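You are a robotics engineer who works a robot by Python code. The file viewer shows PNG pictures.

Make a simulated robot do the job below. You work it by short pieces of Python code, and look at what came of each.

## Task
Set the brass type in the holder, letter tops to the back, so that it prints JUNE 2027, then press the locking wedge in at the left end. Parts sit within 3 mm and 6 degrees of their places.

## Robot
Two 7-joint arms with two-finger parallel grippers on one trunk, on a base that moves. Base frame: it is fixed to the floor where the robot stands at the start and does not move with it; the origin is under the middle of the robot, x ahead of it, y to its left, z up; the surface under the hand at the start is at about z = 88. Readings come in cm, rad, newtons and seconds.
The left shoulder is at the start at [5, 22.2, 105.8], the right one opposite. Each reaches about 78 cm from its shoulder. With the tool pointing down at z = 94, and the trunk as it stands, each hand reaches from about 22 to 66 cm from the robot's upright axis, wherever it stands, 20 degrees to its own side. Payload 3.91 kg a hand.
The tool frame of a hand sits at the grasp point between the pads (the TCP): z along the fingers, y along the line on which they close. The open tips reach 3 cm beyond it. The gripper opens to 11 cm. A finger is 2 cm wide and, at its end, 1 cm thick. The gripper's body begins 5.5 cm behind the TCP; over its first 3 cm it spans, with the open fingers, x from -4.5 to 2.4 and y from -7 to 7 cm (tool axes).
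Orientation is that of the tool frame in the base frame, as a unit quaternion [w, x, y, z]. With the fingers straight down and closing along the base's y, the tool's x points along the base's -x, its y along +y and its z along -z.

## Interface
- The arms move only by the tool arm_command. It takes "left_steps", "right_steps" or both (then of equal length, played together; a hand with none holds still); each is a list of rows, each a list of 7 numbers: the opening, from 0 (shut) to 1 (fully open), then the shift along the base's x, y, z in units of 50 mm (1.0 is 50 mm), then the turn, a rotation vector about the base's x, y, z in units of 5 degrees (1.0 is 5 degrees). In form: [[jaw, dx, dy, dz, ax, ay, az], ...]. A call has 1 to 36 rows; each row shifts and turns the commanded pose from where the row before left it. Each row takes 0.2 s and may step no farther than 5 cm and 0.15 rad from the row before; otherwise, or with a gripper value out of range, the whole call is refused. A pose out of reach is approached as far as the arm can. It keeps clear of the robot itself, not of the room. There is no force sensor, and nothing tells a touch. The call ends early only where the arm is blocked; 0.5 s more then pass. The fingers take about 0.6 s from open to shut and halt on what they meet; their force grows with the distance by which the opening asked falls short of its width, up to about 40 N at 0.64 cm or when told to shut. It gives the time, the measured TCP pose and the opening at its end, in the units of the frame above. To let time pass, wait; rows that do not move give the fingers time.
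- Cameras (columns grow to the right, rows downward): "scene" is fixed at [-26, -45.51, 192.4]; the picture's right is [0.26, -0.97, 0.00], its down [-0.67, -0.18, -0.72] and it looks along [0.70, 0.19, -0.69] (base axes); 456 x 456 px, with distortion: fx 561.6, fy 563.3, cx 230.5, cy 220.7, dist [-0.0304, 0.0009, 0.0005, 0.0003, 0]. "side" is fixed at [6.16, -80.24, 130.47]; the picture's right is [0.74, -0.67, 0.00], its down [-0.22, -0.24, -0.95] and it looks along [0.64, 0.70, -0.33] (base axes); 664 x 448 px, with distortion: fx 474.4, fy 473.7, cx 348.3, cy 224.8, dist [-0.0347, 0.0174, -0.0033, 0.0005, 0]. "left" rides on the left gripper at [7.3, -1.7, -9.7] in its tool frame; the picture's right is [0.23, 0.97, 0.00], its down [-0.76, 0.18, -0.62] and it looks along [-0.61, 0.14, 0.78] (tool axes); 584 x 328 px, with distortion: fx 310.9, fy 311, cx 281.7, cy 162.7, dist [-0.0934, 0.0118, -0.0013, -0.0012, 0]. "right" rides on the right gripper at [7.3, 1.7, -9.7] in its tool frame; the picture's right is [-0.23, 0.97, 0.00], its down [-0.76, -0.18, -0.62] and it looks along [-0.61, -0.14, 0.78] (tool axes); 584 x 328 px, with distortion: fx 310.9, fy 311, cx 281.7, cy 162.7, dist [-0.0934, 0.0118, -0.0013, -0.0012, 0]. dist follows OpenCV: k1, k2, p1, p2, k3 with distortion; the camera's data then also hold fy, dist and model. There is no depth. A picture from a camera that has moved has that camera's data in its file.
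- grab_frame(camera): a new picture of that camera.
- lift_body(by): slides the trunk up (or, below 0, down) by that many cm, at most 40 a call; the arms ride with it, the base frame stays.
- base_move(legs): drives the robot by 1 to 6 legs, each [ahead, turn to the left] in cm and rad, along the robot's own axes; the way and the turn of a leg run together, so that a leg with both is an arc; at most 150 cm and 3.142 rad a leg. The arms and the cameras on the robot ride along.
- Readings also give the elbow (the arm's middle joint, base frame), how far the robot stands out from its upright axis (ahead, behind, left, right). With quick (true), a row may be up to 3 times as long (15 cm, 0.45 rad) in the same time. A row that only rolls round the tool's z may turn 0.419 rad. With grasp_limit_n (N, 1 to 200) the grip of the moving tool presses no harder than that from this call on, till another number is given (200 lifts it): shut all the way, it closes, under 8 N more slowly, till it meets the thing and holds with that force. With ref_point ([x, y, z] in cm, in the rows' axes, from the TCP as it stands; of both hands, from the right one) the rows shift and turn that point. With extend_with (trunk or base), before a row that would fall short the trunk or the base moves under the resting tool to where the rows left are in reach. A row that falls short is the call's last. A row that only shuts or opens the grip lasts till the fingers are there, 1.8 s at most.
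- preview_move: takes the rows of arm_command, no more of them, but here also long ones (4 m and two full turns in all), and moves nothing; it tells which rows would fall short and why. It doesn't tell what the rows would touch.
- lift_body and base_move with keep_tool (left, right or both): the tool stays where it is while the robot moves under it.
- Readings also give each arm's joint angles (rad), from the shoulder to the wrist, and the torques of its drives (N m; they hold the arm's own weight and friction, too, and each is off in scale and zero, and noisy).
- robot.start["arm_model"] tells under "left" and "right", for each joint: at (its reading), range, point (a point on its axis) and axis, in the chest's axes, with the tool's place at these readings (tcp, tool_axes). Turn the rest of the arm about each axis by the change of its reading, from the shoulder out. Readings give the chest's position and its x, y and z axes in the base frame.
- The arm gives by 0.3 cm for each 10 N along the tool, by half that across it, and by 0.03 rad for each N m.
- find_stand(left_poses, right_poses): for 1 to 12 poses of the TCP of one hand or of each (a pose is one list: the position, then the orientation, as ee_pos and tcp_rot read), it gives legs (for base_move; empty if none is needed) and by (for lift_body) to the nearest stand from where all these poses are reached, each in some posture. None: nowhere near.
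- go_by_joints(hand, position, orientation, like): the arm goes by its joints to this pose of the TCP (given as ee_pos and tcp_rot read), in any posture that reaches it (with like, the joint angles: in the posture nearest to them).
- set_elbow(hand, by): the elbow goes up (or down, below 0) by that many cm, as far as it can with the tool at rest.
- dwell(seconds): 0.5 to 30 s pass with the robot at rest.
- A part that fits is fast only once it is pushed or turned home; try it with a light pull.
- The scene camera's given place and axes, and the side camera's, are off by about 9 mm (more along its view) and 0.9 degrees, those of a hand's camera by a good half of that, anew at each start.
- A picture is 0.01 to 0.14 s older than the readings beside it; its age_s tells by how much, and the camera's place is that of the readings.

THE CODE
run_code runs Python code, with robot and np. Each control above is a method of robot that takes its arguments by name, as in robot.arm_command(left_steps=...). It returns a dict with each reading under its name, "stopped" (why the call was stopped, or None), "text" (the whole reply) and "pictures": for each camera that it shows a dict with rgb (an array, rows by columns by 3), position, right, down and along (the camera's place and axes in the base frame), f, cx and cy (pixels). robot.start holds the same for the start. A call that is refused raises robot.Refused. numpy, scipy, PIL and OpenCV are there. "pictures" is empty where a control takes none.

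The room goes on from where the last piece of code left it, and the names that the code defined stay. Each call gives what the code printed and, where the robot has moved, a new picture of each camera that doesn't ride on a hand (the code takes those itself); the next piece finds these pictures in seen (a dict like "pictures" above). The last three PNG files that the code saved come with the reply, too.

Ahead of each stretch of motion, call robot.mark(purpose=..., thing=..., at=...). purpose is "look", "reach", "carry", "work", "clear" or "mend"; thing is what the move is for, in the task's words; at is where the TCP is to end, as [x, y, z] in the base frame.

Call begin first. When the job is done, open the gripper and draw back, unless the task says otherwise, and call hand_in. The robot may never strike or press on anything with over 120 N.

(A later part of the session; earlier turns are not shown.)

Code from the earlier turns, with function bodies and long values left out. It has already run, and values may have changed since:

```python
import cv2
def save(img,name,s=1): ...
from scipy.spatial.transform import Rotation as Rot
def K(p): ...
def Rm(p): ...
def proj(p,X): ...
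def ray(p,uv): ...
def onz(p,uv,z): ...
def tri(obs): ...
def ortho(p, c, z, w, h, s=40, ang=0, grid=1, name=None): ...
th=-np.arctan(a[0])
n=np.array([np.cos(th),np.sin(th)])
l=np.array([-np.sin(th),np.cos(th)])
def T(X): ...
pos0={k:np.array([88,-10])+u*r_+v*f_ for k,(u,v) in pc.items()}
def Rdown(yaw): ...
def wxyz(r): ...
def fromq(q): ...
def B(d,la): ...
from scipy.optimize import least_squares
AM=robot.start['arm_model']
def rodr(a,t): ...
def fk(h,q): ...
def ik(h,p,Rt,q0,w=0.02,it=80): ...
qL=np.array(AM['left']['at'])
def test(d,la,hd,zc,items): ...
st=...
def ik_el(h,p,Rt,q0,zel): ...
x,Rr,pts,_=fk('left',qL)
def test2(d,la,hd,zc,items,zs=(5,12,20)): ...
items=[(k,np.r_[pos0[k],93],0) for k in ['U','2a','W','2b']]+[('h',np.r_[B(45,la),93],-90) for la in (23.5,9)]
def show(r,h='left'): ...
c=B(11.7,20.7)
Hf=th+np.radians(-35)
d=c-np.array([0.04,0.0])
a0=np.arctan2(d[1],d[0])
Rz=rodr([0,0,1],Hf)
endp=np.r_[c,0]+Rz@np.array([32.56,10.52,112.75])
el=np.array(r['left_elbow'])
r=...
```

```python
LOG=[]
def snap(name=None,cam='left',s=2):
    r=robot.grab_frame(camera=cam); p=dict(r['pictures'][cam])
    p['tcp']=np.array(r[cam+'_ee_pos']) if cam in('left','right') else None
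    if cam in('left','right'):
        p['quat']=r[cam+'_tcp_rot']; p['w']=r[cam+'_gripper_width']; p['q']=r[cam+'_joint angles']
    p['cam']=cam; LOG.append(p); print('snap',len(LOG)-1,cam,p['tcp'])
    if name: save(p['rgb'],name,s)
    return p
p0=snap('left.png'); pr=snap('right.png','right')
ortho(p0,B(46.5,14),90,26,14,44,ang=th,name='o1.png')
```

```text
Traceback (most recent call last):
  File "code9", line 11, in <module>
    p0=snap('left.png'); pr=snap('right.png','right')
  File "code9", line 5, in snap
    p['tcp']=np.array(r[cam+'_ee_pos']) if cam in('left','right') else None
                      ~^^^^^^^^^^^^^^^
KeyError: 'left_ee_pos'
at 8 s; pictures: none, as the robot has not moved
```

```python
last=r
rr=robot.grab_frame(camera='left'); print(rr.keys(), rr['text'])
def snap(name=None,cam='left',s=2):
    r=robot.grab_frame(camera=cam); p=dict(r['pictures'][cam])
    if cam in('left','right'):
        p['tcp']=np.array(last[cam+'_ee_pos']); p['quat']=last[cam+'_tcp_rot']; p['w']=last[cam+'_gripper_width']; p['q']=last[cam+'_joint angles']
    p['cam']=cam; LOG.append(p); print('snap',len(LOG)-1,cam,p.get('tcp'))
    if name: save(p['rgb'],name,s)
    return p
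p0=snap('left.png'); pr=snap('right.png','right')
ortho(p0,B(46.5,14),90,26,14,44,ang=th,name='o1.png')
print({k:v for k,v in p0.items() if k!='rgb'})
```

```text
dict_keys(['stopped', 'text', 'taken', 'pictures']) taken
snap 0 left [ 42.41 -17.44 112.74]
snap 1 right [ 18.82 -24.2  106.26]
{'position': array([ 38.4 , -10.88, 122.42]), 'right': array([ 0.84,  0.54, -0.  ]), 'down': array([ 0.42, -0.66,  0.62]), 'along': array([ 0.33, -0.53, -0.78]), 'f': 310.9, 'cx': 281.7, 'cy': 162.7, 'fy': 311.0, 'dist': array([-0.09,  0.01, -0.  , -0.  ,  0.  ]), 'model': 'radial', 'age_s': 0.099, 'tcp': array([ 42.41, -17.44, 112.74]), 'quat': [-0.001, 0.578, 0.816, 0.0], 'w': 11.01, 'q': [2.686, 0.51, -2.023, 1.801, 2.515, -1.587, 1.07], 'cam': 'left'}
at 8 s; pictures: left.png, right.png, o1.png
```

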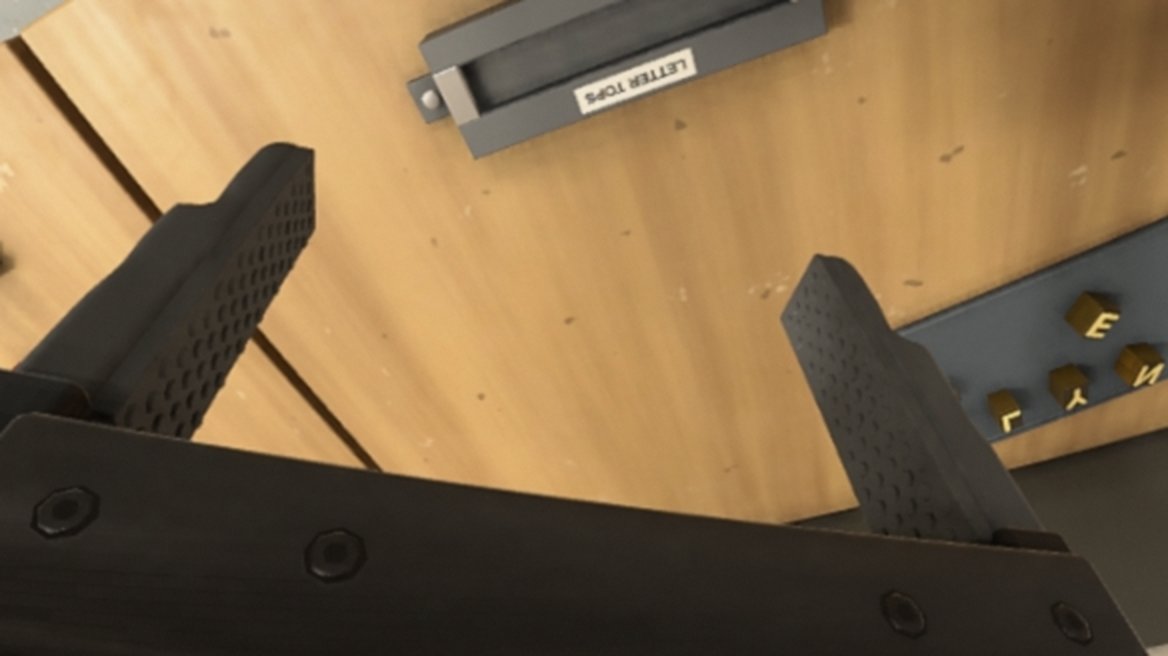

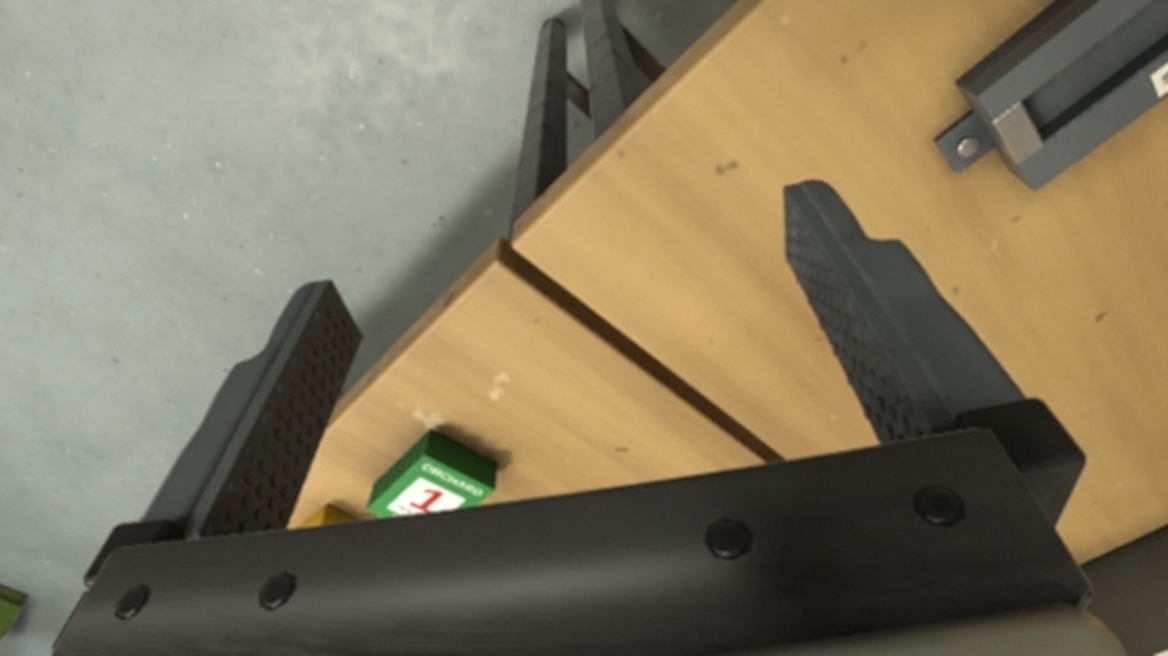

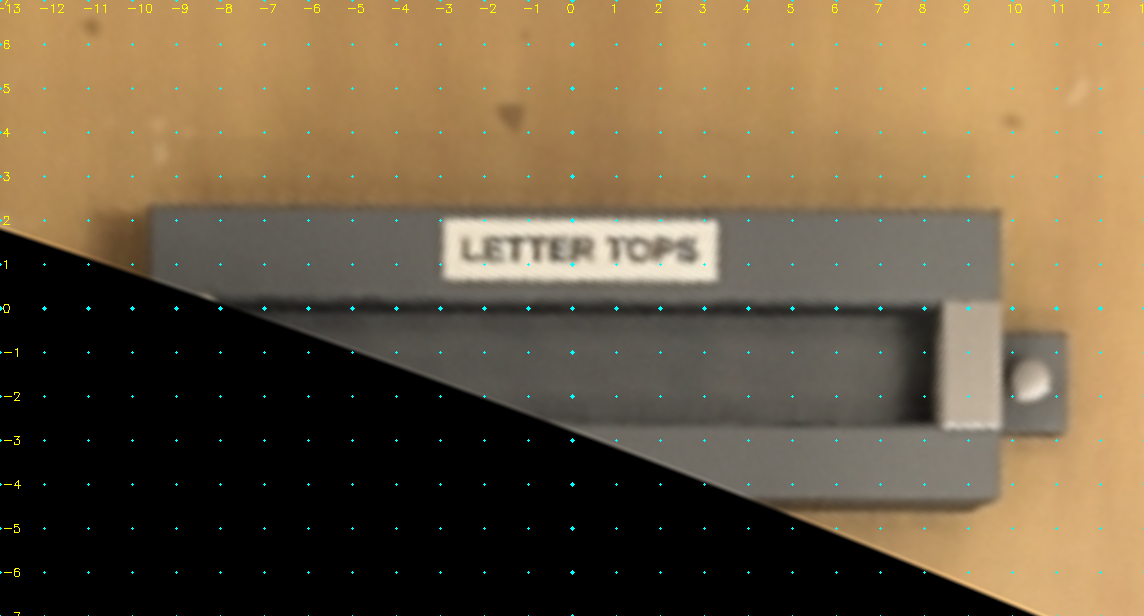

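```python
from scipy.interpolate import PchipInterpolator
def yaw_of(q):
    Rr=fromq(q).as_matrix(); return np.degrees(np.arctan2(-Rr[1,0],-Rr[0,0])-th)
cur={'yaw':yaw_of(last['left_tcp_rot']),'jaw':1.0}
def W3(d,la,z): return np.r_[B(d,la),z]
def T3(X): X=np.asarray(X,float); return np.stack([X[...,:2]@n,X[...,:2]@l,X[...,2]],-1)
def plan(wps,v=3.6,w=8.0,nmin=2):
    # wps: (depth,lat,z,yaw_deg,jaw or None)
    p=T3(last['left_ee_pos']); y0=yaw_of(last['left_tcp_rot']); y0+=360*np.round((cur['yaw']-y0)/360)
    pts=[np.r_[p,y0,cur['jaw']]]
    for q in wps: pts.append(np.r_[q[:4],pts[-1][4] if q[4] is None else q[4]])
    pts=np.array(pts,float)
    seg=np.maximum(np.maximum(np.linalg.norm(np.diff(pts[:,:3],axis=0),axis=1)/v,np.abs(np.diff(pts[:,3]))/w),0.7)
    s=np.r_[0,np.cumsum(seg)]; f=PchipInterpolator(s,pts,axis=0)
    N=max(nmin,int(np.ceil(s[-1]))+1)
    while True:
        wt=np.ones(N)
        if N>=4: wt[0]=.55; wt[-1]=.45
        ss=np.r_[0,np.cumsum(wt)]/wt.sum()*s[-1]; Q=f(ss); dQ=np.diff(Q,axis=0)
        if np.linalg.norm(dQ[:,:3],axis=1).max()<min(4.8,v*1.3) and np.abs(dQ[:,3]).max()<8.45: break
        N+=1
    rows=[]
    R0=fromq(last['left_tcp_rot']); tilt=(Rdown(th+np.radians(y0))*R0.inv()).as_rotvec()
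    for i in range(N):
        d=B(dQ[i,0],dQ[i,1]); rv=np.array([0,0,dQ[i,3]/5])
        rows.append([float(np.clip(Q[i+1,4],0,1)),float(d[0]/5),float(d[1]/5),float(dQ[i,2]/5),*map(float,rv)])
    return rows,pts[-1],tilt
def move(wps,purpose=None,thing=None,v=3.6,w=8.0,nmin=2,extra=None,pre=False,**kw):
    global last
    rows,end,tilt=plan(wps,v,w,nmin)
    if extra: rows+=extra
    if pre:
        print(len(rows),robot.preview_move(left_steps=rows[:36])['text']); return
    if purpose: robot.mark(purpose=purpose,thing=thing,at=[float(x) for x in W3(*end[:3])])
    for i in range(0,len(rows),36):
        last=robot.arm_command(left_steps=rows[i:i+36],**kw)
        if last['stopped']: break
    cur['yaw']=end[3]; cur['jaw']=rows[-1][0]
    st(end)
def st(end=None):
    r=last; p=T3(r['left_ee_pos']); Rr=fromq(r['left_tcp_rot']).as_matrix()
    print('t',r['time'],'stop',r['stopped'],'T',p,'yaw %.2f'%yaw_of(r['left_tcp_rot']),'zaxis',np.round(np.degrees(T3(Rr[:,2])[:2]),2),'w',r['left_gripper_width'],'' if end is None else 'err %s'%(p-end[:3]))
    print('   q',r['left_joint angles'],'elbow',T3(r['left_elbow']),'chest',r['chest position'],'tq',r['left_joint torques'])
move([(60,34,106,20,1)],pre=True)
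move([(60,34,106,20,1)],'reach','brass type J')
p1=snap('left.png')
ortho(p1,B(77,45),90.6,46,20,26,ang=th,grid=2,name='o1.png')
```

```text
9 every row is in reach
t 10.4 stop None T [ 59.86  34.11 105.94] yaw 20.14 zaxis [-0.15 -0.21] w 11.01 err [-0.14  0.11 -0.06]
   q [2.649, 1.356, -2.101, 1.911, 1.962, -1.993, 1.531] elbow [ 48.54  57.61 112.28] chest [21.76, 9.95, 105.98] tq [5.58, -10.05, 3.72, -1.4, -0.04, 0.09, -0.04]
snap 2 left [ 68.43  -8.01 105.94]
at 10 s; pictures: scene, side, left.png, o1.png
```

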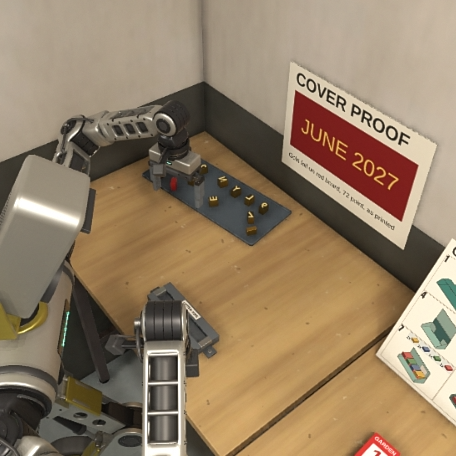

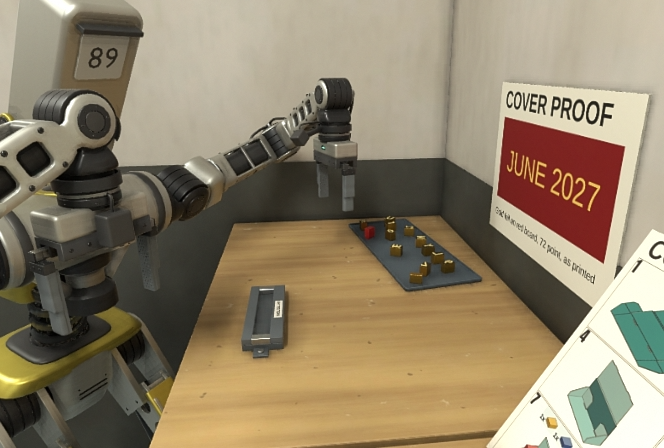

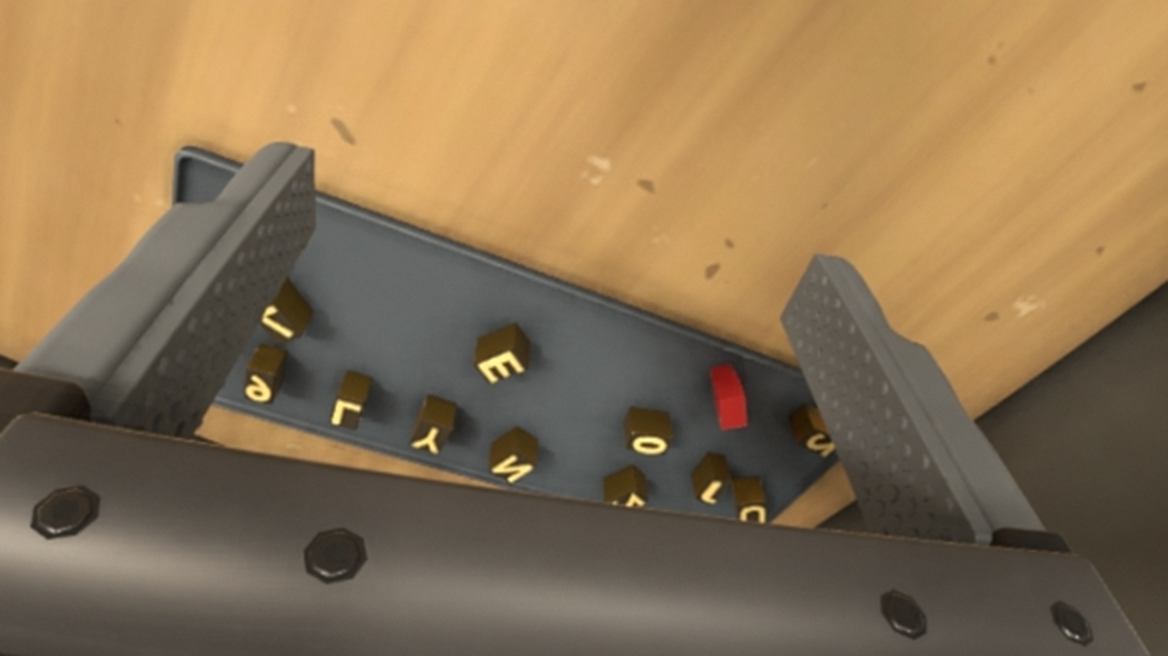

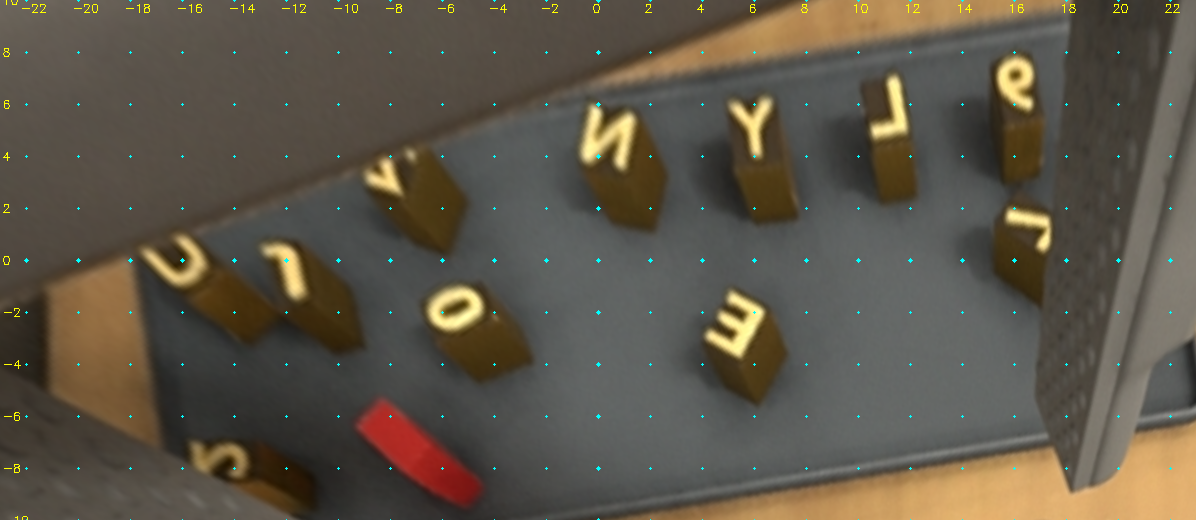

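```python
move([(71,50,101.5,62,1)],'reach','brass type J')
p2=snap('left.png')
ortho(p2,B(76,55),90.6,26,20,46,ang=th,grid=1,name='o1.png')
```

```text
t 11.3 stop None T [ 64.23  39.76 104.37] yaw 35.77 zaxis [-0.09 -0.07] w 11.01 err [ -6.77 -10.24   2.87]
   q [2.909, 1.449, -2.421, 1.777, 1.808, -2.016, 1.541] elbow [ 46.83  59.14 110.58] chest [21.7, 9.69, 106.02] tq [5.04, -13.73, 4.27, -0.64, -0.09, 0.0, 0.01]
snap 3 left [ 75.3   -6.04 104.37]
at 11 s; pictures: scene, side, left.png, o1.png
```

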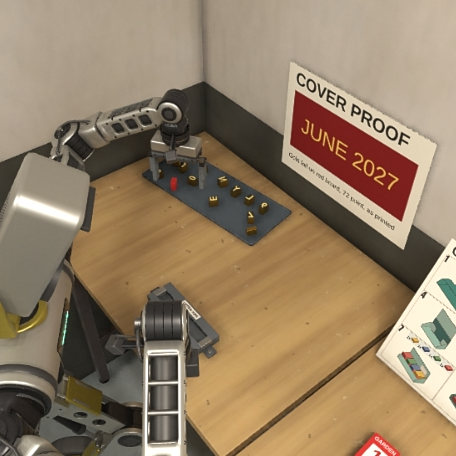

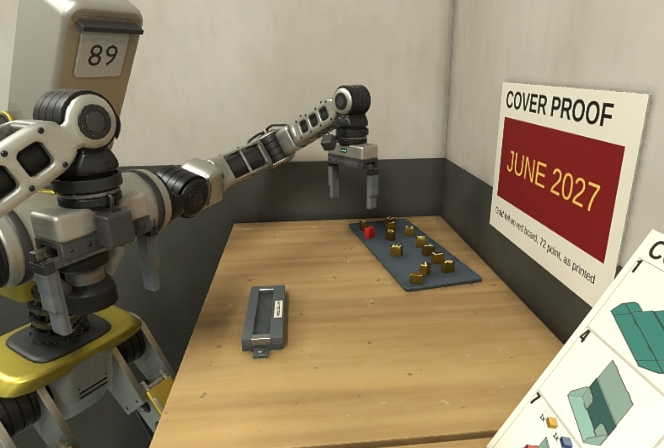

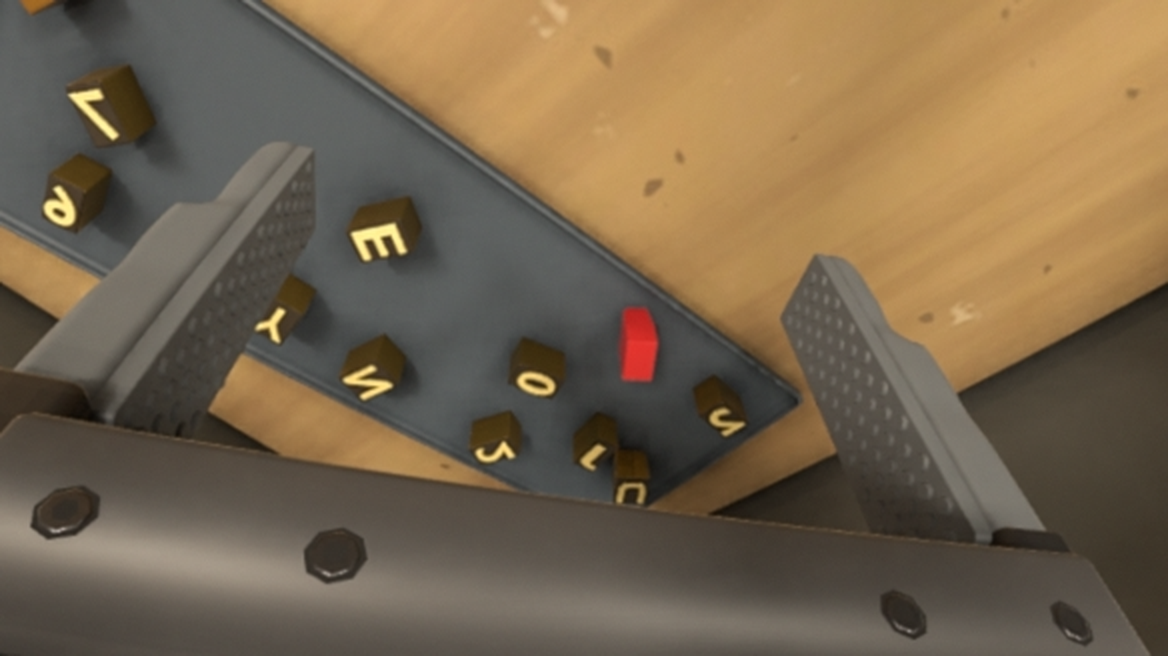

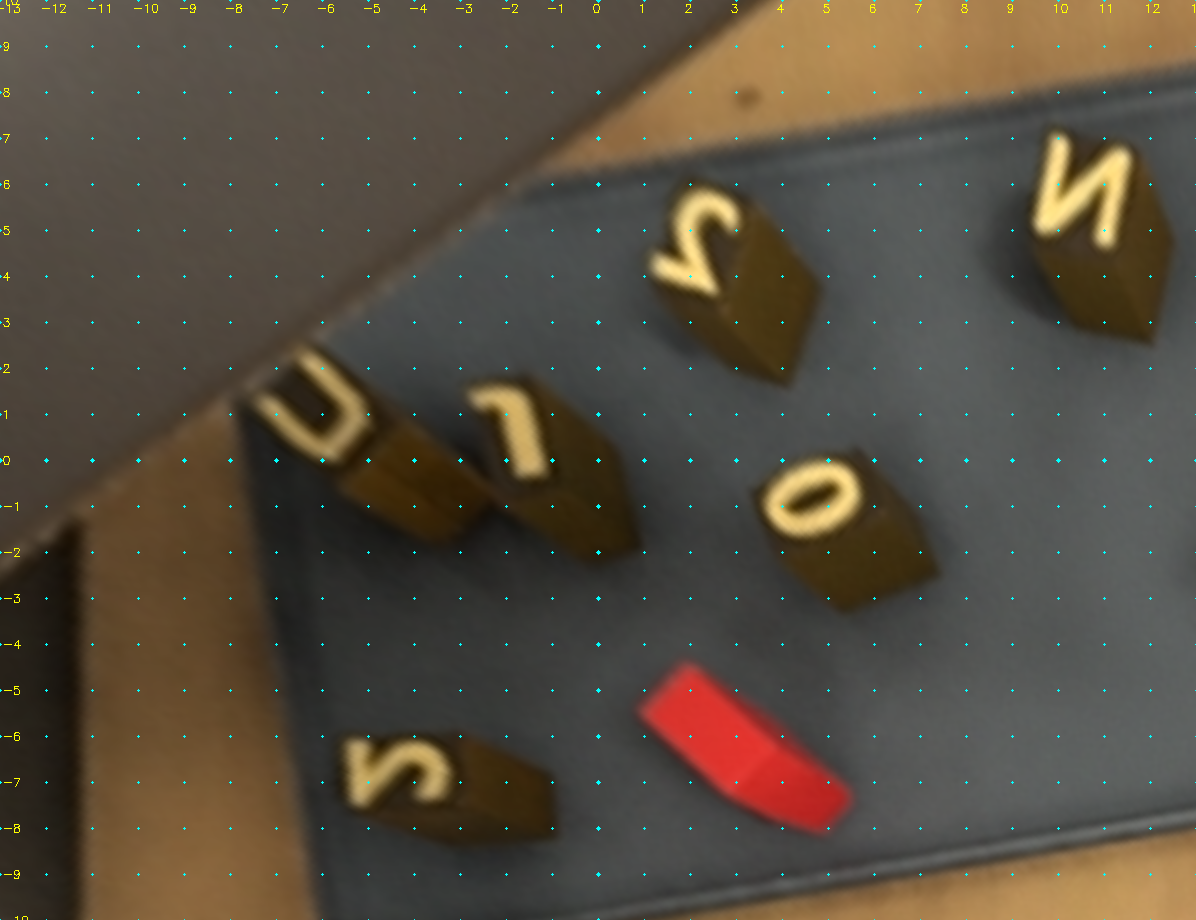

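```python
print(last['text'])
cur['yaw']=35.77
move([(71,50,101.5,62,1)],pre=True)
move([(70,48,99,62,1),(76,57,96,101,1)],pre=True)
move([(66,42,98,62,1),(76,57,96,101,1)],pre=True)
```

```text
time: 11.3
left_ee_pos: [75.3, -6.04, 104.37]
left_tcp_rot: [-0.001, 0.005, 1.0, 0.0]
left_gripper_width: 11.01
left_joint angles: [2.909, 1.449, -2.421, 1.777, 1.808, -2.016, 1.541]
left_joint torques: [5.04, -13.73, 4.27, -0.64, -0.09, 0.0, 0.01]
left_elbow: [72.77, 19.88, 110.58]
left hand out of reach, approached as far as the arm can: row 3 (row 3: joint 1, 6 at its end (1 is at the shoulder); short by 1.1 cm and 0.035 rad)
right_ee_pos: [18.84, -24.22, 106.23]
right_tcp_rot: [0.0, 0.578, 0.816, 0.001]
right_gripper_width: 11.02
right_joint angles: [1.787, 0.684, -1.093, 2.068, -1.093, 2.005, -1.607]
right_joint torques: [9.79, -1.5, 4.48, -3.48, -0.05, 0.12, -0.01]
right_elbow: [-6.13, -30.1, 112.2]
left joints allow a turn about the tool's z of: [4.538, -1.396]
trunk travel left (down, up): [-30.0, 18.2]
robot x, y, heading: [21.79, 10.21, -1.234]
stands out: [39.6, 29.3, 57.4, 46.5]
chest position: [21.7, 9.69, 106.02]
chest axes: [[0.3314, -0.9435, 0.0], [0.9435, 0.3314, 0.0002], [-0.0002, -0.0001, 1.0]]
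5 left hand would fall short: row 1, 2, 3 (row 1: joint 1, 6 at its end (1 is at the shoulder); short by 0.9 cm and 0.035 rad; another posture of the arm reaches the last pose; with extend_with the robot looks for a place from which the rows are in reach)
10 left hand would fall short: row 2 (row 2: joint 1, 6 at its end (1 is at the shoulder); short by 3.5 cm and 0.122 rad; another posture of the arm reaches the last pose; with extend_with the robot looks for a place from which the rows are in reach)
10 every row is in reach
at 11 s; pictures: scene, side
```

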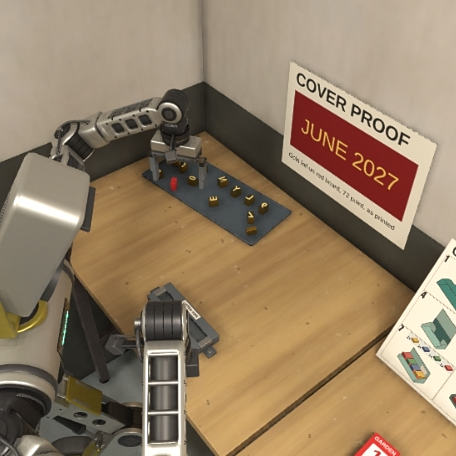

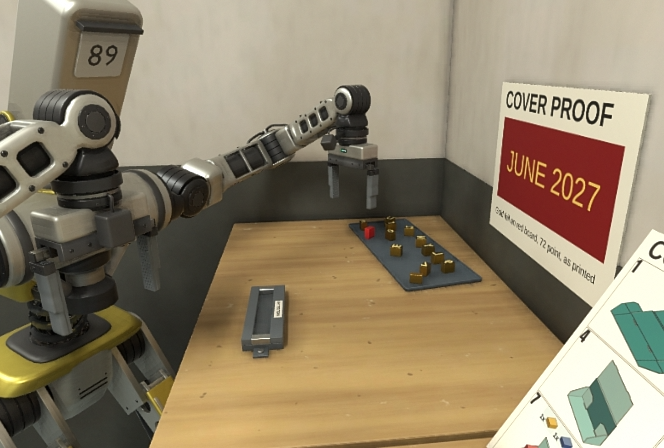

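```python
ch=np.array(last['chest position']); Hh=-1.2331; RzH=rodr([0,0,1],Hh)
def ik_near(p,Rt,q0):
    q,e1,e2,pts=ik('left',p,Rt,q0); return q,e1,pts
def sim(zc,path,q0,dz=None):
    c=np.r_[ch[:2],zc]; q=np.array(q0); prev=None
    for nm,w in path:
        w=np.array(w,float)
        if prev is None: prev=w
        mx=0
        for t in np.linspace(0,1,9)[1:]:
            x=prev+(w-prev)*t; p=RzH.T@(W3(*x[:3])-c); Rt=RzH.T@Rdown(th+np.radians(x[3])).as_matrix()
            if dz is None: q,e1,pts=ik_near(p,Rt,q)
            else: q,e1,pts=ik_el('left',p,Rt,q,x[2]+19-dz-zc)
            el=T3(RzH@pts[3]+c); mx=max(mx,el[1])
        print(nm,q,'err %.1f'%e1,'elbow',el,'maxlat %.1f'%mx); prev=w
path=[('now',(64.2,39.8,104.4,36)),('Jh',(75.6,56.7,97,101)),('J',(75.6,56.7,92.7,101)),('up',(74,55,98,95)),('hold',(45.3,6.5,97,-90)),('U',(76,61.3,97,-44)),('hold',(45.3,8,97,-90)),('2b',(80,53,96,-115)),('hold',(45.3,15,97,-90)),('2a',(68.2,59.5,97,-180)),('hold',(45.3,19,97,-90)),('W',(68.7,52,98,-45)),('hold',(45.3,21.4,97,-90)),('hold',(45.3,21.4,94,-90))]
for zc in (114,121):
    c=np.r_[ch[:2],zc]
    q0,e1,_=ik_el('left',RzH.T@(W3(64.2,39.8,104.4)-c),RzH.T@Rdown(th+np.radians(36)).as_matrix(),np.array([1.,1.3,-.6,1.8,1.7,-1.95,1.5]),111-zc)
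    print(zc); sim(zc,path,q0); print('low elbow'); sim(zc,path,q0,10)
```

```text
114
now [ 2.91  1.63 -2.55  1.91  1.64 -1.94  1.55] err 0.0 elbow [ 46.37  59.98 112.98] maxlat 60.0
Jh [ 2.6   1.56 -2.54  1.14  1.55 -1.63  1.93] err 0.0 elbow [ 46.92  59.57 114.36] maxlat 60.3
J [ 2.45  1.56 -2.55  1.14  1.62 -1.49  1.93] err 0.0 elbow [ 46.97  59.54 114.05] maxlat 59.6
up [ 2.57  1.64 -2.39  1.28  1.47 -1.73  1.91] err 0.0 elbow [ 45.94  60.29 112.74] maxlat 60.3
hold [ 2.11  0.43 -2.08  2.03  1.92 -1.14  0.43] err 0.0 elbow [ 54.56  31.33 127.46] maxlat 60.9
U [ 2.48  1.54 -2.45  0.96  1.57 -1.61 -0.77] err 0.0 elbow [ 47.22  59.32 114.76] maxlat 61.1
hold [ 2.18  0.44 -2.16  2.09  1.95 -1.08  0.41] err 0.0 elbow [ 53.88  32.31 129.  ] maxlat 61.2
2b [ 2.23  1.28 -2.54  0.92  1.91 -1.42 -1.88] err 0.0 elbow [ 51.39  54.64 118.56] maxlat 58.7
hold [ 2.29  0.65 -2.26  2.32  1.89 -1.07  0.41] err 0.0 elbow [ 53.79  39.15 129.35] maxlat 59.5
2a [ 2.29  1.88 -1.96  1.47  1.33 -1.85 -2.95] err 0.0 elbow [ 40.5   62.92 108.6 ] maxlat 63.2
hold [ 2.23  0.87 -2.18  2.43  1.79 -1.22  0.42] err 0.0 elbow [ 54.56  44.62 125.56] maxlat 63.2
W [ 2.54  1.83 -2.21  1.61  1.36 -1.89 -0.36] err 0.0 elbow [ 42.88  61.67 108.41] maxlat 61.8
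hold [ 2.39  0.92 -2.35  2.49  1.8  -1.16  0.36] err 0.0 elbow [ 52.97  46.95 127.04] maxlat 61.8
hold [ 2.3   0.89 -2.41  2.49  1.67 -1.09  0.42] err 0.0 elbow [ 53.97  45.63 126.1 ] maxlat 46.8
low elbow
now [ 2.72  1.62 -2.37  1.91  1.65 -1.92  1.55] err 0.0 elbow [ 46.25  60.08 113.4 ] maxlat 60.1
Jh [ 0.36  1.24  0.26  1.14  0.98 -1.96  1.82] err 0.0 elbow [ 48.52  56.71 106.  ] maxlat 60.5
J [ 0.35  1.06  0.42  1.14  0.73 -1.98  1.72] err 0.0 elbow [ 48.62  54.34 101.7 ] maxlat 56.5
up [ 0.16  1.3   0.35  1.28  1.13 -1.95  1.85] err 0.0 elbow [ 47.12  58.33 107.  ] maxlat 58.3
hold [ 1.25  0.46 -1.15  2.03  1.42 -1.94  0.51] err 0.0 elbow [ 56.66  31.09 106.  ] maxlat 59.6
U [ 0.49  1.2   0.32  0.96  0.76 -1.98 -0.92] err 0.0 elbow [ 49.49  55.7  106.  ] maxlat 60.1
hold [ 1.24  0.51 -1.14  2.09  1.44 -1.93  0.52] err 0.0 elbow [ 56.88  32.49 106.  ] maxlat 60.2
2b [ 0.81  1.03  0.09  0.92  0.61 -1.98 -2.06] err 0.0 elbow [ 53.04  50.38 105.  ] maxlat 56.4
hold [ 1.18  0.74 -1.07  2.32  1.51 -1.93  0.52] err 0.0 elbow [ 56.94  39.46 106.  ] maxlat 57.5
2a [-0.58  1.21  1.04  1.47  1.21 -1.95 -2.98] err 0.0 elbow [ 41.19  61.95 106.09] maxlat 62.7
hold [ 1.11  0.88 -0.99  2.43  1.54 -1.93  0.48] err 0.0 elbow [ 56.09  43.85 106.  ] maxlat 62.9
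W [-0.44  1.28  0.83  1.61  1.31 -1.94 -0.37] err 0.0 elbow [ 43.2   61.13 107.  ] maxlat 61.6
hold [ 1.05  0.97 -0.91  2.49  1.56 -1.93  0.45] err 0.0 elbow [ 55.17  46.63 106.  ] maxlat 61.7
hold [ 0.87  0.95 -0.86  2.49  1.41 -1.94  0.4 ] err 0.0 elbow [ 53.89  47.09 103.  ] maxlat 47.1
121
now [ 2.74  1.73 -2.55  1.95  1.5  -1.8   1.53] err 0.0 elbow [ 45.15  60.56 117.1 ] maxlat 60.6
Jh [ 2.32  1.54 -2.55  1.12  1.69 -1.38  1.92] err 0.0 elbow [ 47.32  59.25 121.22] maxlat 60.9
J [ 2.1   1.48 -2.55  1.08  1.84 -1.2   1.89] err 0.0 elbow [ 48.5   58.22 121.54] maxlat 59.2
up [ 2.31  1.63 -2.39  1.27  1.56 -1.48  1.92] err 0.0 elbow [ 45.77  60.41 119.68] maxlat 60.4
hold [ 1.93  0.4  -2.14  2.02  1.71 -1.06  0.52] err 0.0 elbow [ 56.07  29.45 129.83] maxlat 61.3
U [ 2.22  1.52 -2.5   0.94  1.76 -1.37 -0.78] err 0.0 elbow [ 47.74  58.9  121.42] maxlat 61.7
hold [ 1.97  0.42 -2.19  2.07  1.71 -1.02  0.52] err 0.0 elbow [ 55.93  30.36 130.85] maxlat 61.8
2b [ 1.97  1.26 -2.5   0.89  2.03 -1.24 -1.92] err 0.0 elbow [ 52.41  53.71 123.49] maxlat 58.1
hold [ 2.03  0.64 -2.27  2.3   1.59 -1.03  0.55] err 0.0 elbow [ 56.56  37.11 130.77] maxlat 59.1
2a [ 2.29  1.93 -2.16  1.46  1.33 -1.64 -2.95] err 0.0 elbow [ 39.59  63.04 114.36] maxlat 63.3
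hold [ 2.01  0.83 -2.27  2.41  1.5  -1.11  0.53] err 0.0 elbow [ 56.49  42.25 128.96] maxlat 63.3
W [ 2.41  1.85 -2.31  1.61  1.36 -1.66 -0.36] err 0.0 elbow [ 41.75  62.18 114.98] maxlat 62.4
hold [ 2.1   0.89 -2.38  2.47  1.47 -1.08  0.5 ] err 0.0 elbow [ 55.66  44.65 129.62] maxlat 62.5
hold [ 2.    0.86 -2.42  2.44  1.35 -1.03  0.55] err 0.0 elbow [ 56.47  43.32 128.11] maxlat 44.5
low elbow
now [ 2.74  1.73 -2.55  1.96  1.5  -1.8   1.53] err 0.0 elbow [ 45.14  60.57 117.05] maxlat 60.6
Jh [ 0.4   0.93  0.54  1.12  0.49 -1.99  1.61] err 0.0 elbow [ 48.98  51.72 106.  ] maxlat 60.9
J [ 0.56  0.7   0.8   1.08  0.   -1.94  1.35] err 0.0 elbow [ 50.3   45.72 103.14] maxlat 51.0
up [ 0.21  1.02  0.48  1.27  0.78 -1.97  1.71] err 0.0 elbow [ 46.92  54.92 107.  ] maxlat 54.9
hold [ 0.97  0.44 -1.09  2.02  1.14 -1.95  0.39] err 0.0 elbow [ 53.86  32.2  106.  ] maxlat 57.3
U [ 0.65  0.85  0.78  0.94  0.   -1.96 -1.25] err 0.0 elbow [ 51.71  48.5  107.05] maxlat 57.4
hold [ 0.95  0.49 -1.08  2.07  1.15 -1.95  0.4 ] err 0.0 elbow [ 54.04  33.64 106.  ] maxlat 57.6
2b [ 0.79  0.74  0.59  0.89  0.   -1.91 -2.32] err 0.0 elbow [ 53.55  44.39 107.23] maxlat 53.9
hold [ 0.84  0.71 -0.99  2.3   1.19 -1.95  0.39] err 0.0 elbow [ 53.77  40.73 106.  ] maxlat 55.1
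2a [-0.62  1.15  0.9   1.46  1.2  -1.75 -2.98] err 0.0 elbow [ 39.77  62.11 111.58] maxlat 62.1
hold [ 0.73  0.83 -0.88  2.41  1.2  -1.95  0.34] err 0.0 elbow [ 52.59  45.09 106.  ] maxlat 60.3
W [-0.19  1.04  0.64  1.61  1.03 -1.96 -0.48] err 0.0 elbow [ 42.4  58.5 107. ] maxlat 59.3
hold [ 0.62  0.91 -0.78  2.47  1.2  -1.95  0.3 ] err 0.0 elbow [ 51.42  47.79 106.  ] maxlat 59.5
hold [ 0.44  0.85 -0.71  2.44  1.03 -1.96  0.2 ] err 0.0 elbow [ 48.9   48.25 103.  ] maxlat 48.2
at 11 s; pictures: none, as the robot has not moved
```

```python
robot.mark(purpose='reach',thing='brass type J',at=[float(x) for x in last['left_ee_pos']])
last=robot.lift_body(by=10,keep_tool='left'); st(); print(last['text'])
move([(71,50,100,66,1)],pre=True)
move([(71,50,100,66,1),(75.6,56.5,96,101,.4)],pre=True)
```

```text
t 13.3 stop None T [ 64.23  39.74 104.29] yaw 35.55 zaxis [0.09 0.07] w 11.01 
   q [2.892, 1.658, -2.566, 1.923, 1.6, -1.904, 1.541] elbow [ 46.01  60.29 113.75] chest [21.83, 9.8, 115.67] tq [5.5, -12.76, 4.26, -0.23, 0.04, 0.01, -0.05]
time: 13.3
left_ee_pos: [75.28, -6.06, 104.29]
left_tcp_rot: [0.001, 0.007, 1.0, 0.0]
left_gripper_width: 11.01
left_joint angles: [2.892, 1.658, -2.566, 1.923, 1.6, -1.904, 1.541]
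left_joint torques: [5.5, -12.76, 4.26, -0.23, 0.04, 0.01, -0.05]
left_elbow: [72.79, 21.29, 113.75]
right_ee_pos: [18.7, -24.27, 116.14]
right_tcp_rot: [0.0, 0.578, 0.816, 0.0]
right_gripper_width: 11.02
right_joint angles: [1.798, 0.681, -1.091, 2.058, -1.084, 2.011, -1.607]
right_joint torques: [8.86, -1.58, 4.47, -3.23, -0.14, 0.07, 0.01]
right_elbow: [-6.22, -30.22, 122.31]
trunk travel left (down, up): [-40.0, 8.2]
robot x, y, heading: [21.79, 10.22, -1.234]
stands out: [39.6, 29.3, 57.8, 46.5]
chest position: [21.83, 9.8, 115.67]
chest axes: [[0.3314, -0.9435, 0.0], [0.9435, 0.3314, 0.0], [0.0, 0.0, 1.0]]
5 every row is in reach
10 every row is in reach
at 13 s; pictures: scene, side
```

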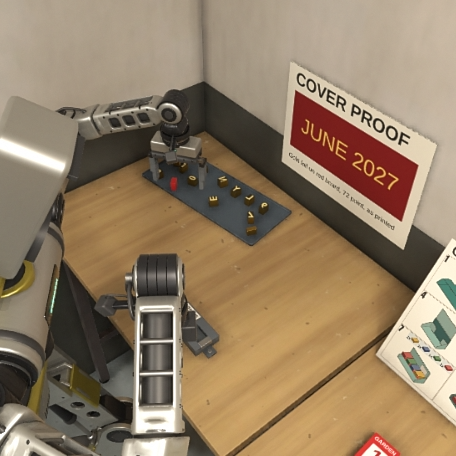

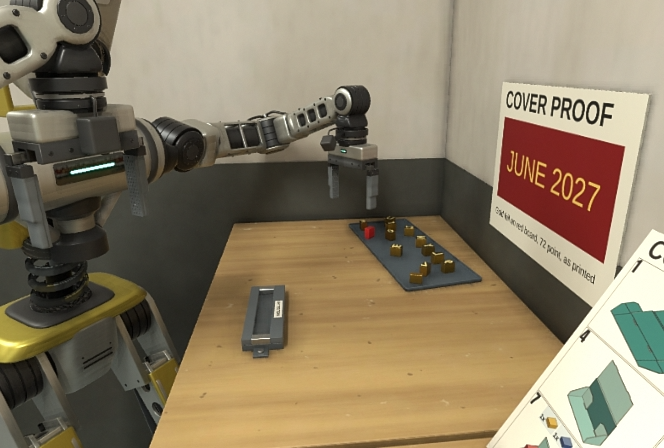

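```python
move([(72,51,99.5,72,.85)],'reach','brass type J')
p3=snap('left.png')
ortho(p3,B(76,55),90.6,26,20,46,ang=th,grid=1,name='o1.png')
```

```text
t 15.3 stop None T [71.89 51.02 99.47] yaw 72.09 zaxis [-0.04 -0.25] w 9.32 err [-0.11  0.02 -0.03]
   q [2.403, 1.667, -2.241, 1.47, 1.485, -1.723, 1.679] elbow [ 45.1   61.1  114.24] chest [21.68, 9.82, 115.96] tq [4.88, -11.99, 4.67, 0.43, 0.1, 0.03, -0.04]
snap 4 left [88.14 -1.51 99.47]
at 15 s; pictures: scene, side, left.png, o1.png
```

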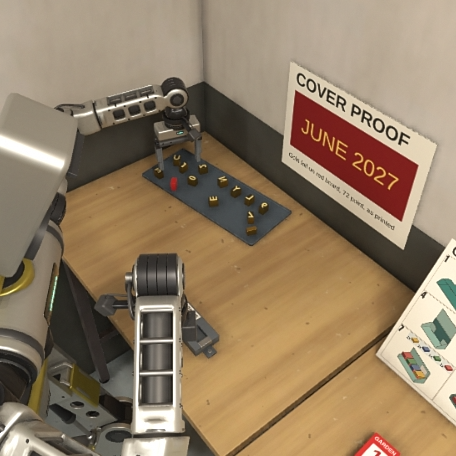

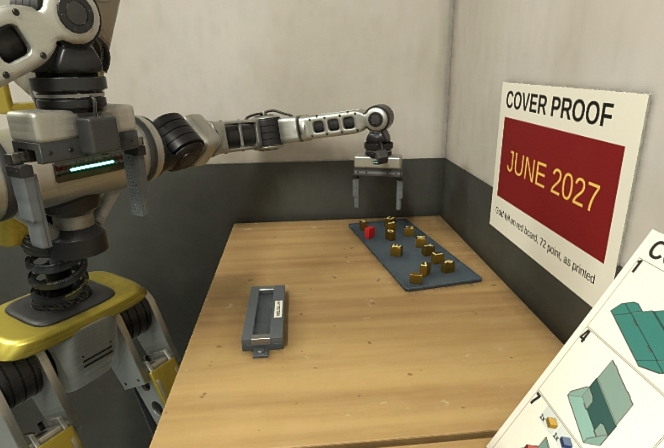

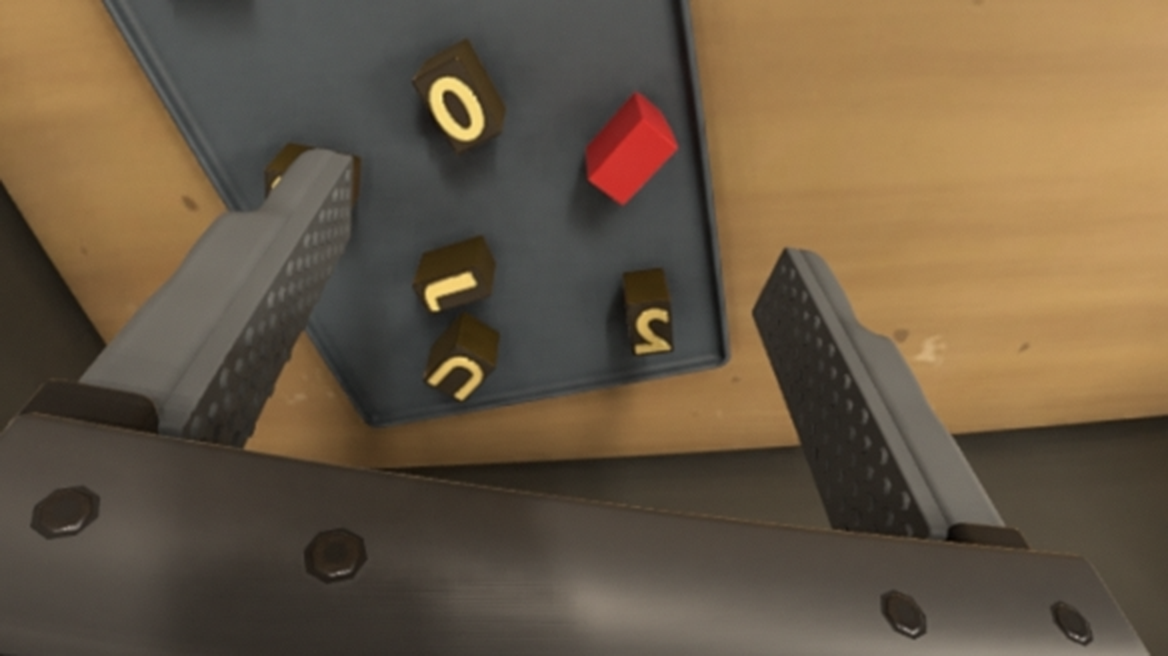

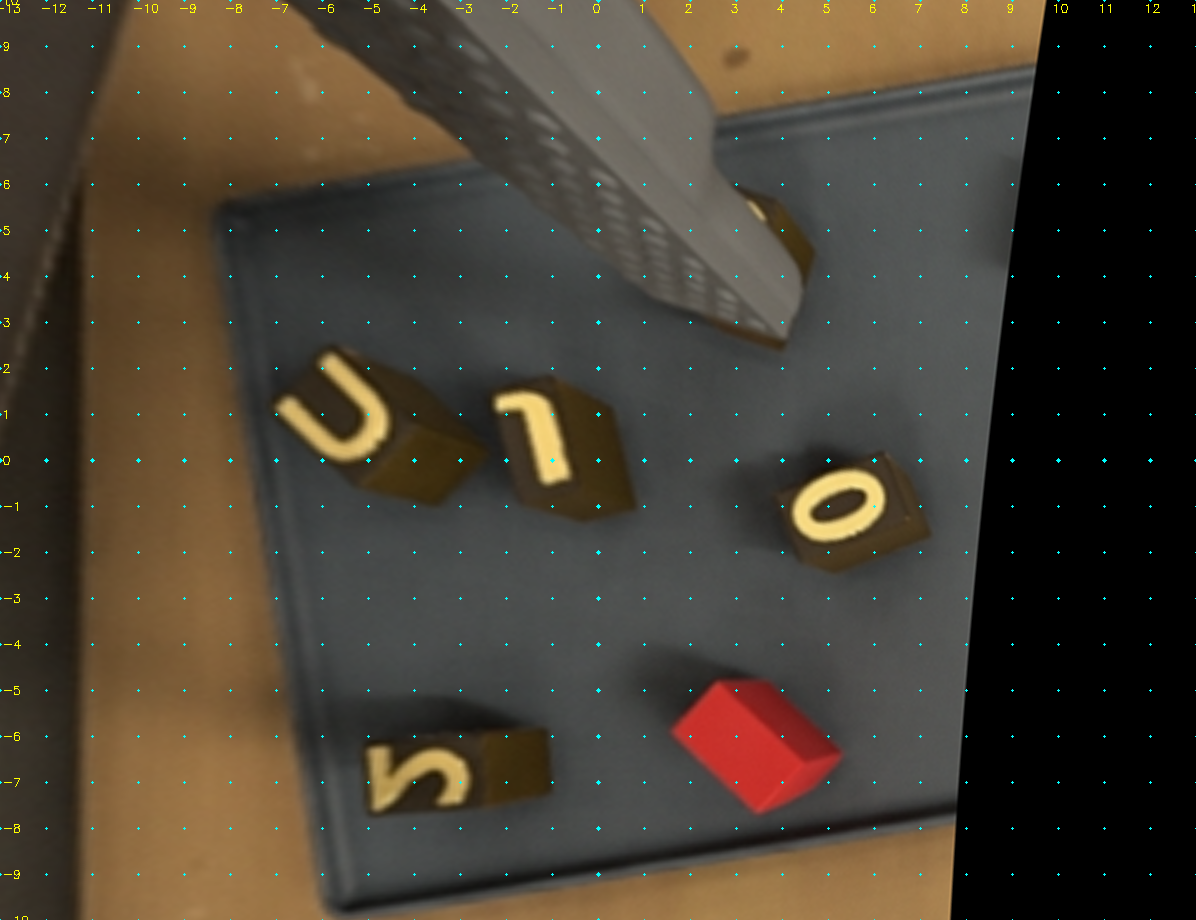

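```python
def toolR(p): return fromq(p['quat']).as_matrix()
def tool2w(p,X): return p['tcp']+np.asarray(X,float)@toolR(p).T
for p in (p0,p1,p2,p3):
    Rt=toolR(p); print((p['position']-p['tcp'])@Rt, np.round(Rm(p)@Rt,4).ravel())
def crop(p,box,s,pts=None,lines=None):
    x0,y0,x1,y1=box
    im=cv2.resize(p['rgb'][y0:y1,x0:x1],None,fx=s,fy=s,interpolation=cv2.INTER_CUBIC).copy()
    f=lambda uv:(int(round((uv[0]-x0+.5)*s-.5)),int(round((uv[1]-y0+.5)*s-.5)))
    if pts is not None:
        for uv in pts: cv2.circle(im,f(uv),2,(0,255,0),-1)
    if lines is not None:
        for a,b in lines: cv2.line(im,f(a),f(b),(0,255,255),1,cv2.LINE_AA)
    for x in range((x0//10+1)*10,x1,10):
        cv2.line(im,(f((x,0))[0],0),(f((x,0))[0],6),(255,255,0),1); cv2.putText(im,str(x),(f((x,0))[0]-12,18),0,.38,(255,255,0),1)
    for y in range((y0//10+1)*10,y1,10):
        cv2.line(im,(0,f((0,y))[1]),(6,f((0,y))[1]),(255,255,0),1); cv2.putText(im,str(y),(8,f((0,y))[1]+4),0,.38,(255,255,0),1)
    return im
ims=[]
for p,b1,b2 in ((p0,(125,60,185,130),(370,115,430,185)),(p3,(140,60,200,130),(360,115,420,185))):
    w=p['w']/2
    uv=proj(p,tool2w(p,[[1,-w,3],[-1,-w,3],[1,w,3],[-1,w,3]])); print(uv)
    ims.append(np.hstack([crop(p,b1,8,uv),crop(p,b2,8,uv)]))
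save(np.vstack(ims),'c.png')
```

```text
[ 7.53 -1.62 -9.67] [ 0.23  0.97  0.   -0.76  0.18 -0.63 -0.61  0.14  0.78]
[ 7.28 -1.51 -9.74] [ 0.23  0.97  0.   -0.76  0.18 -0.62 -0.61  0.14  0.78]
[ 7.22 -1.49 -9.77] [ 0.23  0.97  0.   -0.76  0.18 -0.62 -0.61  0.14  0.78]
[ 7.25 -1.7  -9.72] [ 0.23  0.97 -0.   -0.76  0.18 -0.63 -0.61  0.14  0.78]
[[160.92  79.15]
 [160.96 117.87]
 [393.98 127.83]
 [377.27 159.43]]
[[182.16  76.83]
 [180.44 115.9 ]
 [381.38 119.15]
 [365.28 151.93]]
at 15 s; pictures: c.png
```

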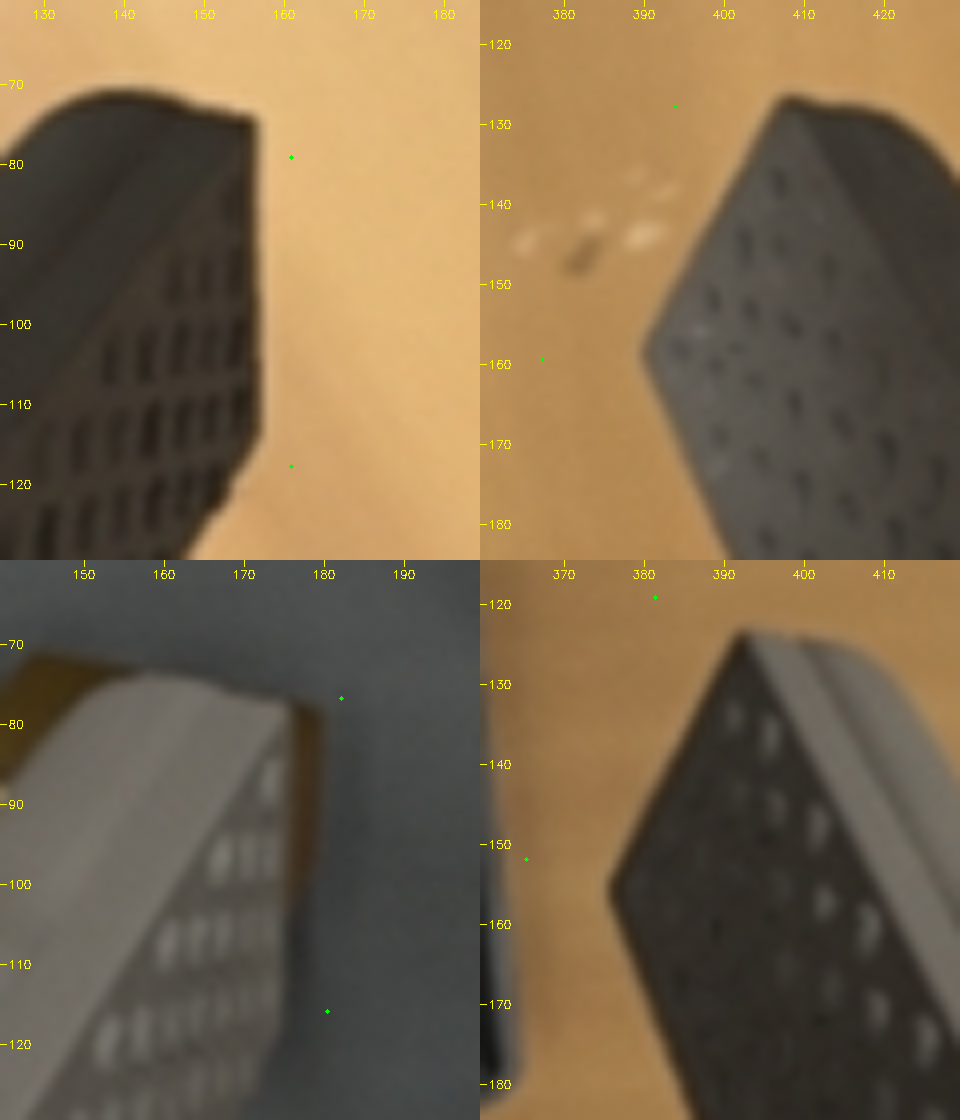

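```python
np.set_printoptions(precision=3,suppress=True,linewidth=170)
for i in range(3):
    for c in ('left','right'):
        p=robot.grab_frame(camera=c)['pictures'][c]; Rt=fromq(last[c+'_tcp_rot']).as_matrix()
        print(c,p['position'],(p['position']-last[c+'_ee_pos'])@Rt,np.round(Rm(p)@Rt,4).ravel(),p['age_s'])
print((pr['position']-pr['tcp'])@toolR(pr))
for p in (p0,p1,p2,p3):
    Rt=toolR(p); print(p['position']-p['tcp'],(p['position']-p['tcp'])@Rt, np.round(Rm(p)@Rt,4).ravel())
print(last['pictures'].keys())
```

```text
left [ 83.28  -7.09 109.22] [ 7.247 -1.696 -9.717] [ 0.228  0.974 -0.001 -0.76   0.177 -0.625 -0.608  0.143  0.78 ] 0.122
right [ 18.02 -16.91 126.03] [ 7.178  1.804 -9.88 ] [-0.229  0.974 -0.    -0.76  -0.179 -0.625 -0.608 -0.143  0.781] 0.106
left [ 83.28  -7.09 109.22] [ 7.247 -1.696 -9.717] [ 0.228  0.974 -0.001 -0.76   0.177 -0.625 -0.608  0.143  0.78 ] 0.122
right [ 18.02 -16.91 126.03] [ 7.178  1.804 -9.88 ] [-0.229  0.974 -0.    -0.76  -0.179 -0.625 -0.608 -0.143  0.781] 0.106
left [ 83.28  -7.09 109.22] [ 7.247 -1.696 -9.717] [ 0.228  0.974 -0.001 -0.76   0.177 -0.625 -0.608  0.143  0.78 ] 0.122
right [ 18.02 -16.91 126.03] [ 7.178  1.804 -9.88 ] [-0.229  0.974 -0.    -0.76  -0.179 -0.625 -0.608 -0.143  0.781] 0.106
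[ 7.343  1.722 -9.79 ]
[-4.01  6.56  9.68] [ 7.535 -1.617 -9.666] [ 0.227  0.974  0.    -0.76   0.177 -0.625 -0.609  0.142  0.78 ]
[-7.37  0.6   9.77] [ 7.28  -1.506 -9.739] [ 0.226  0.974  0.001 -0.761  0.177 -0.624 -0.608  0.141  0.781]
[-7.22 -1.42  9.78] [ 7.225 -1.492 -9.766] [ 0.227  0.974  0.002 -0.762  0.179 -0.623 -0.607  0.141  0.782]
[-4.86 -5.58  9.75] [ 7.247 -1.696 -9.717] [ 0.228  0.974 -0.001 -0.76   0.177 -0.625 -0.608  0.143  0.78 ]
dict_keys([])
at 15 s; pictures: none, as the robot has not moved
```

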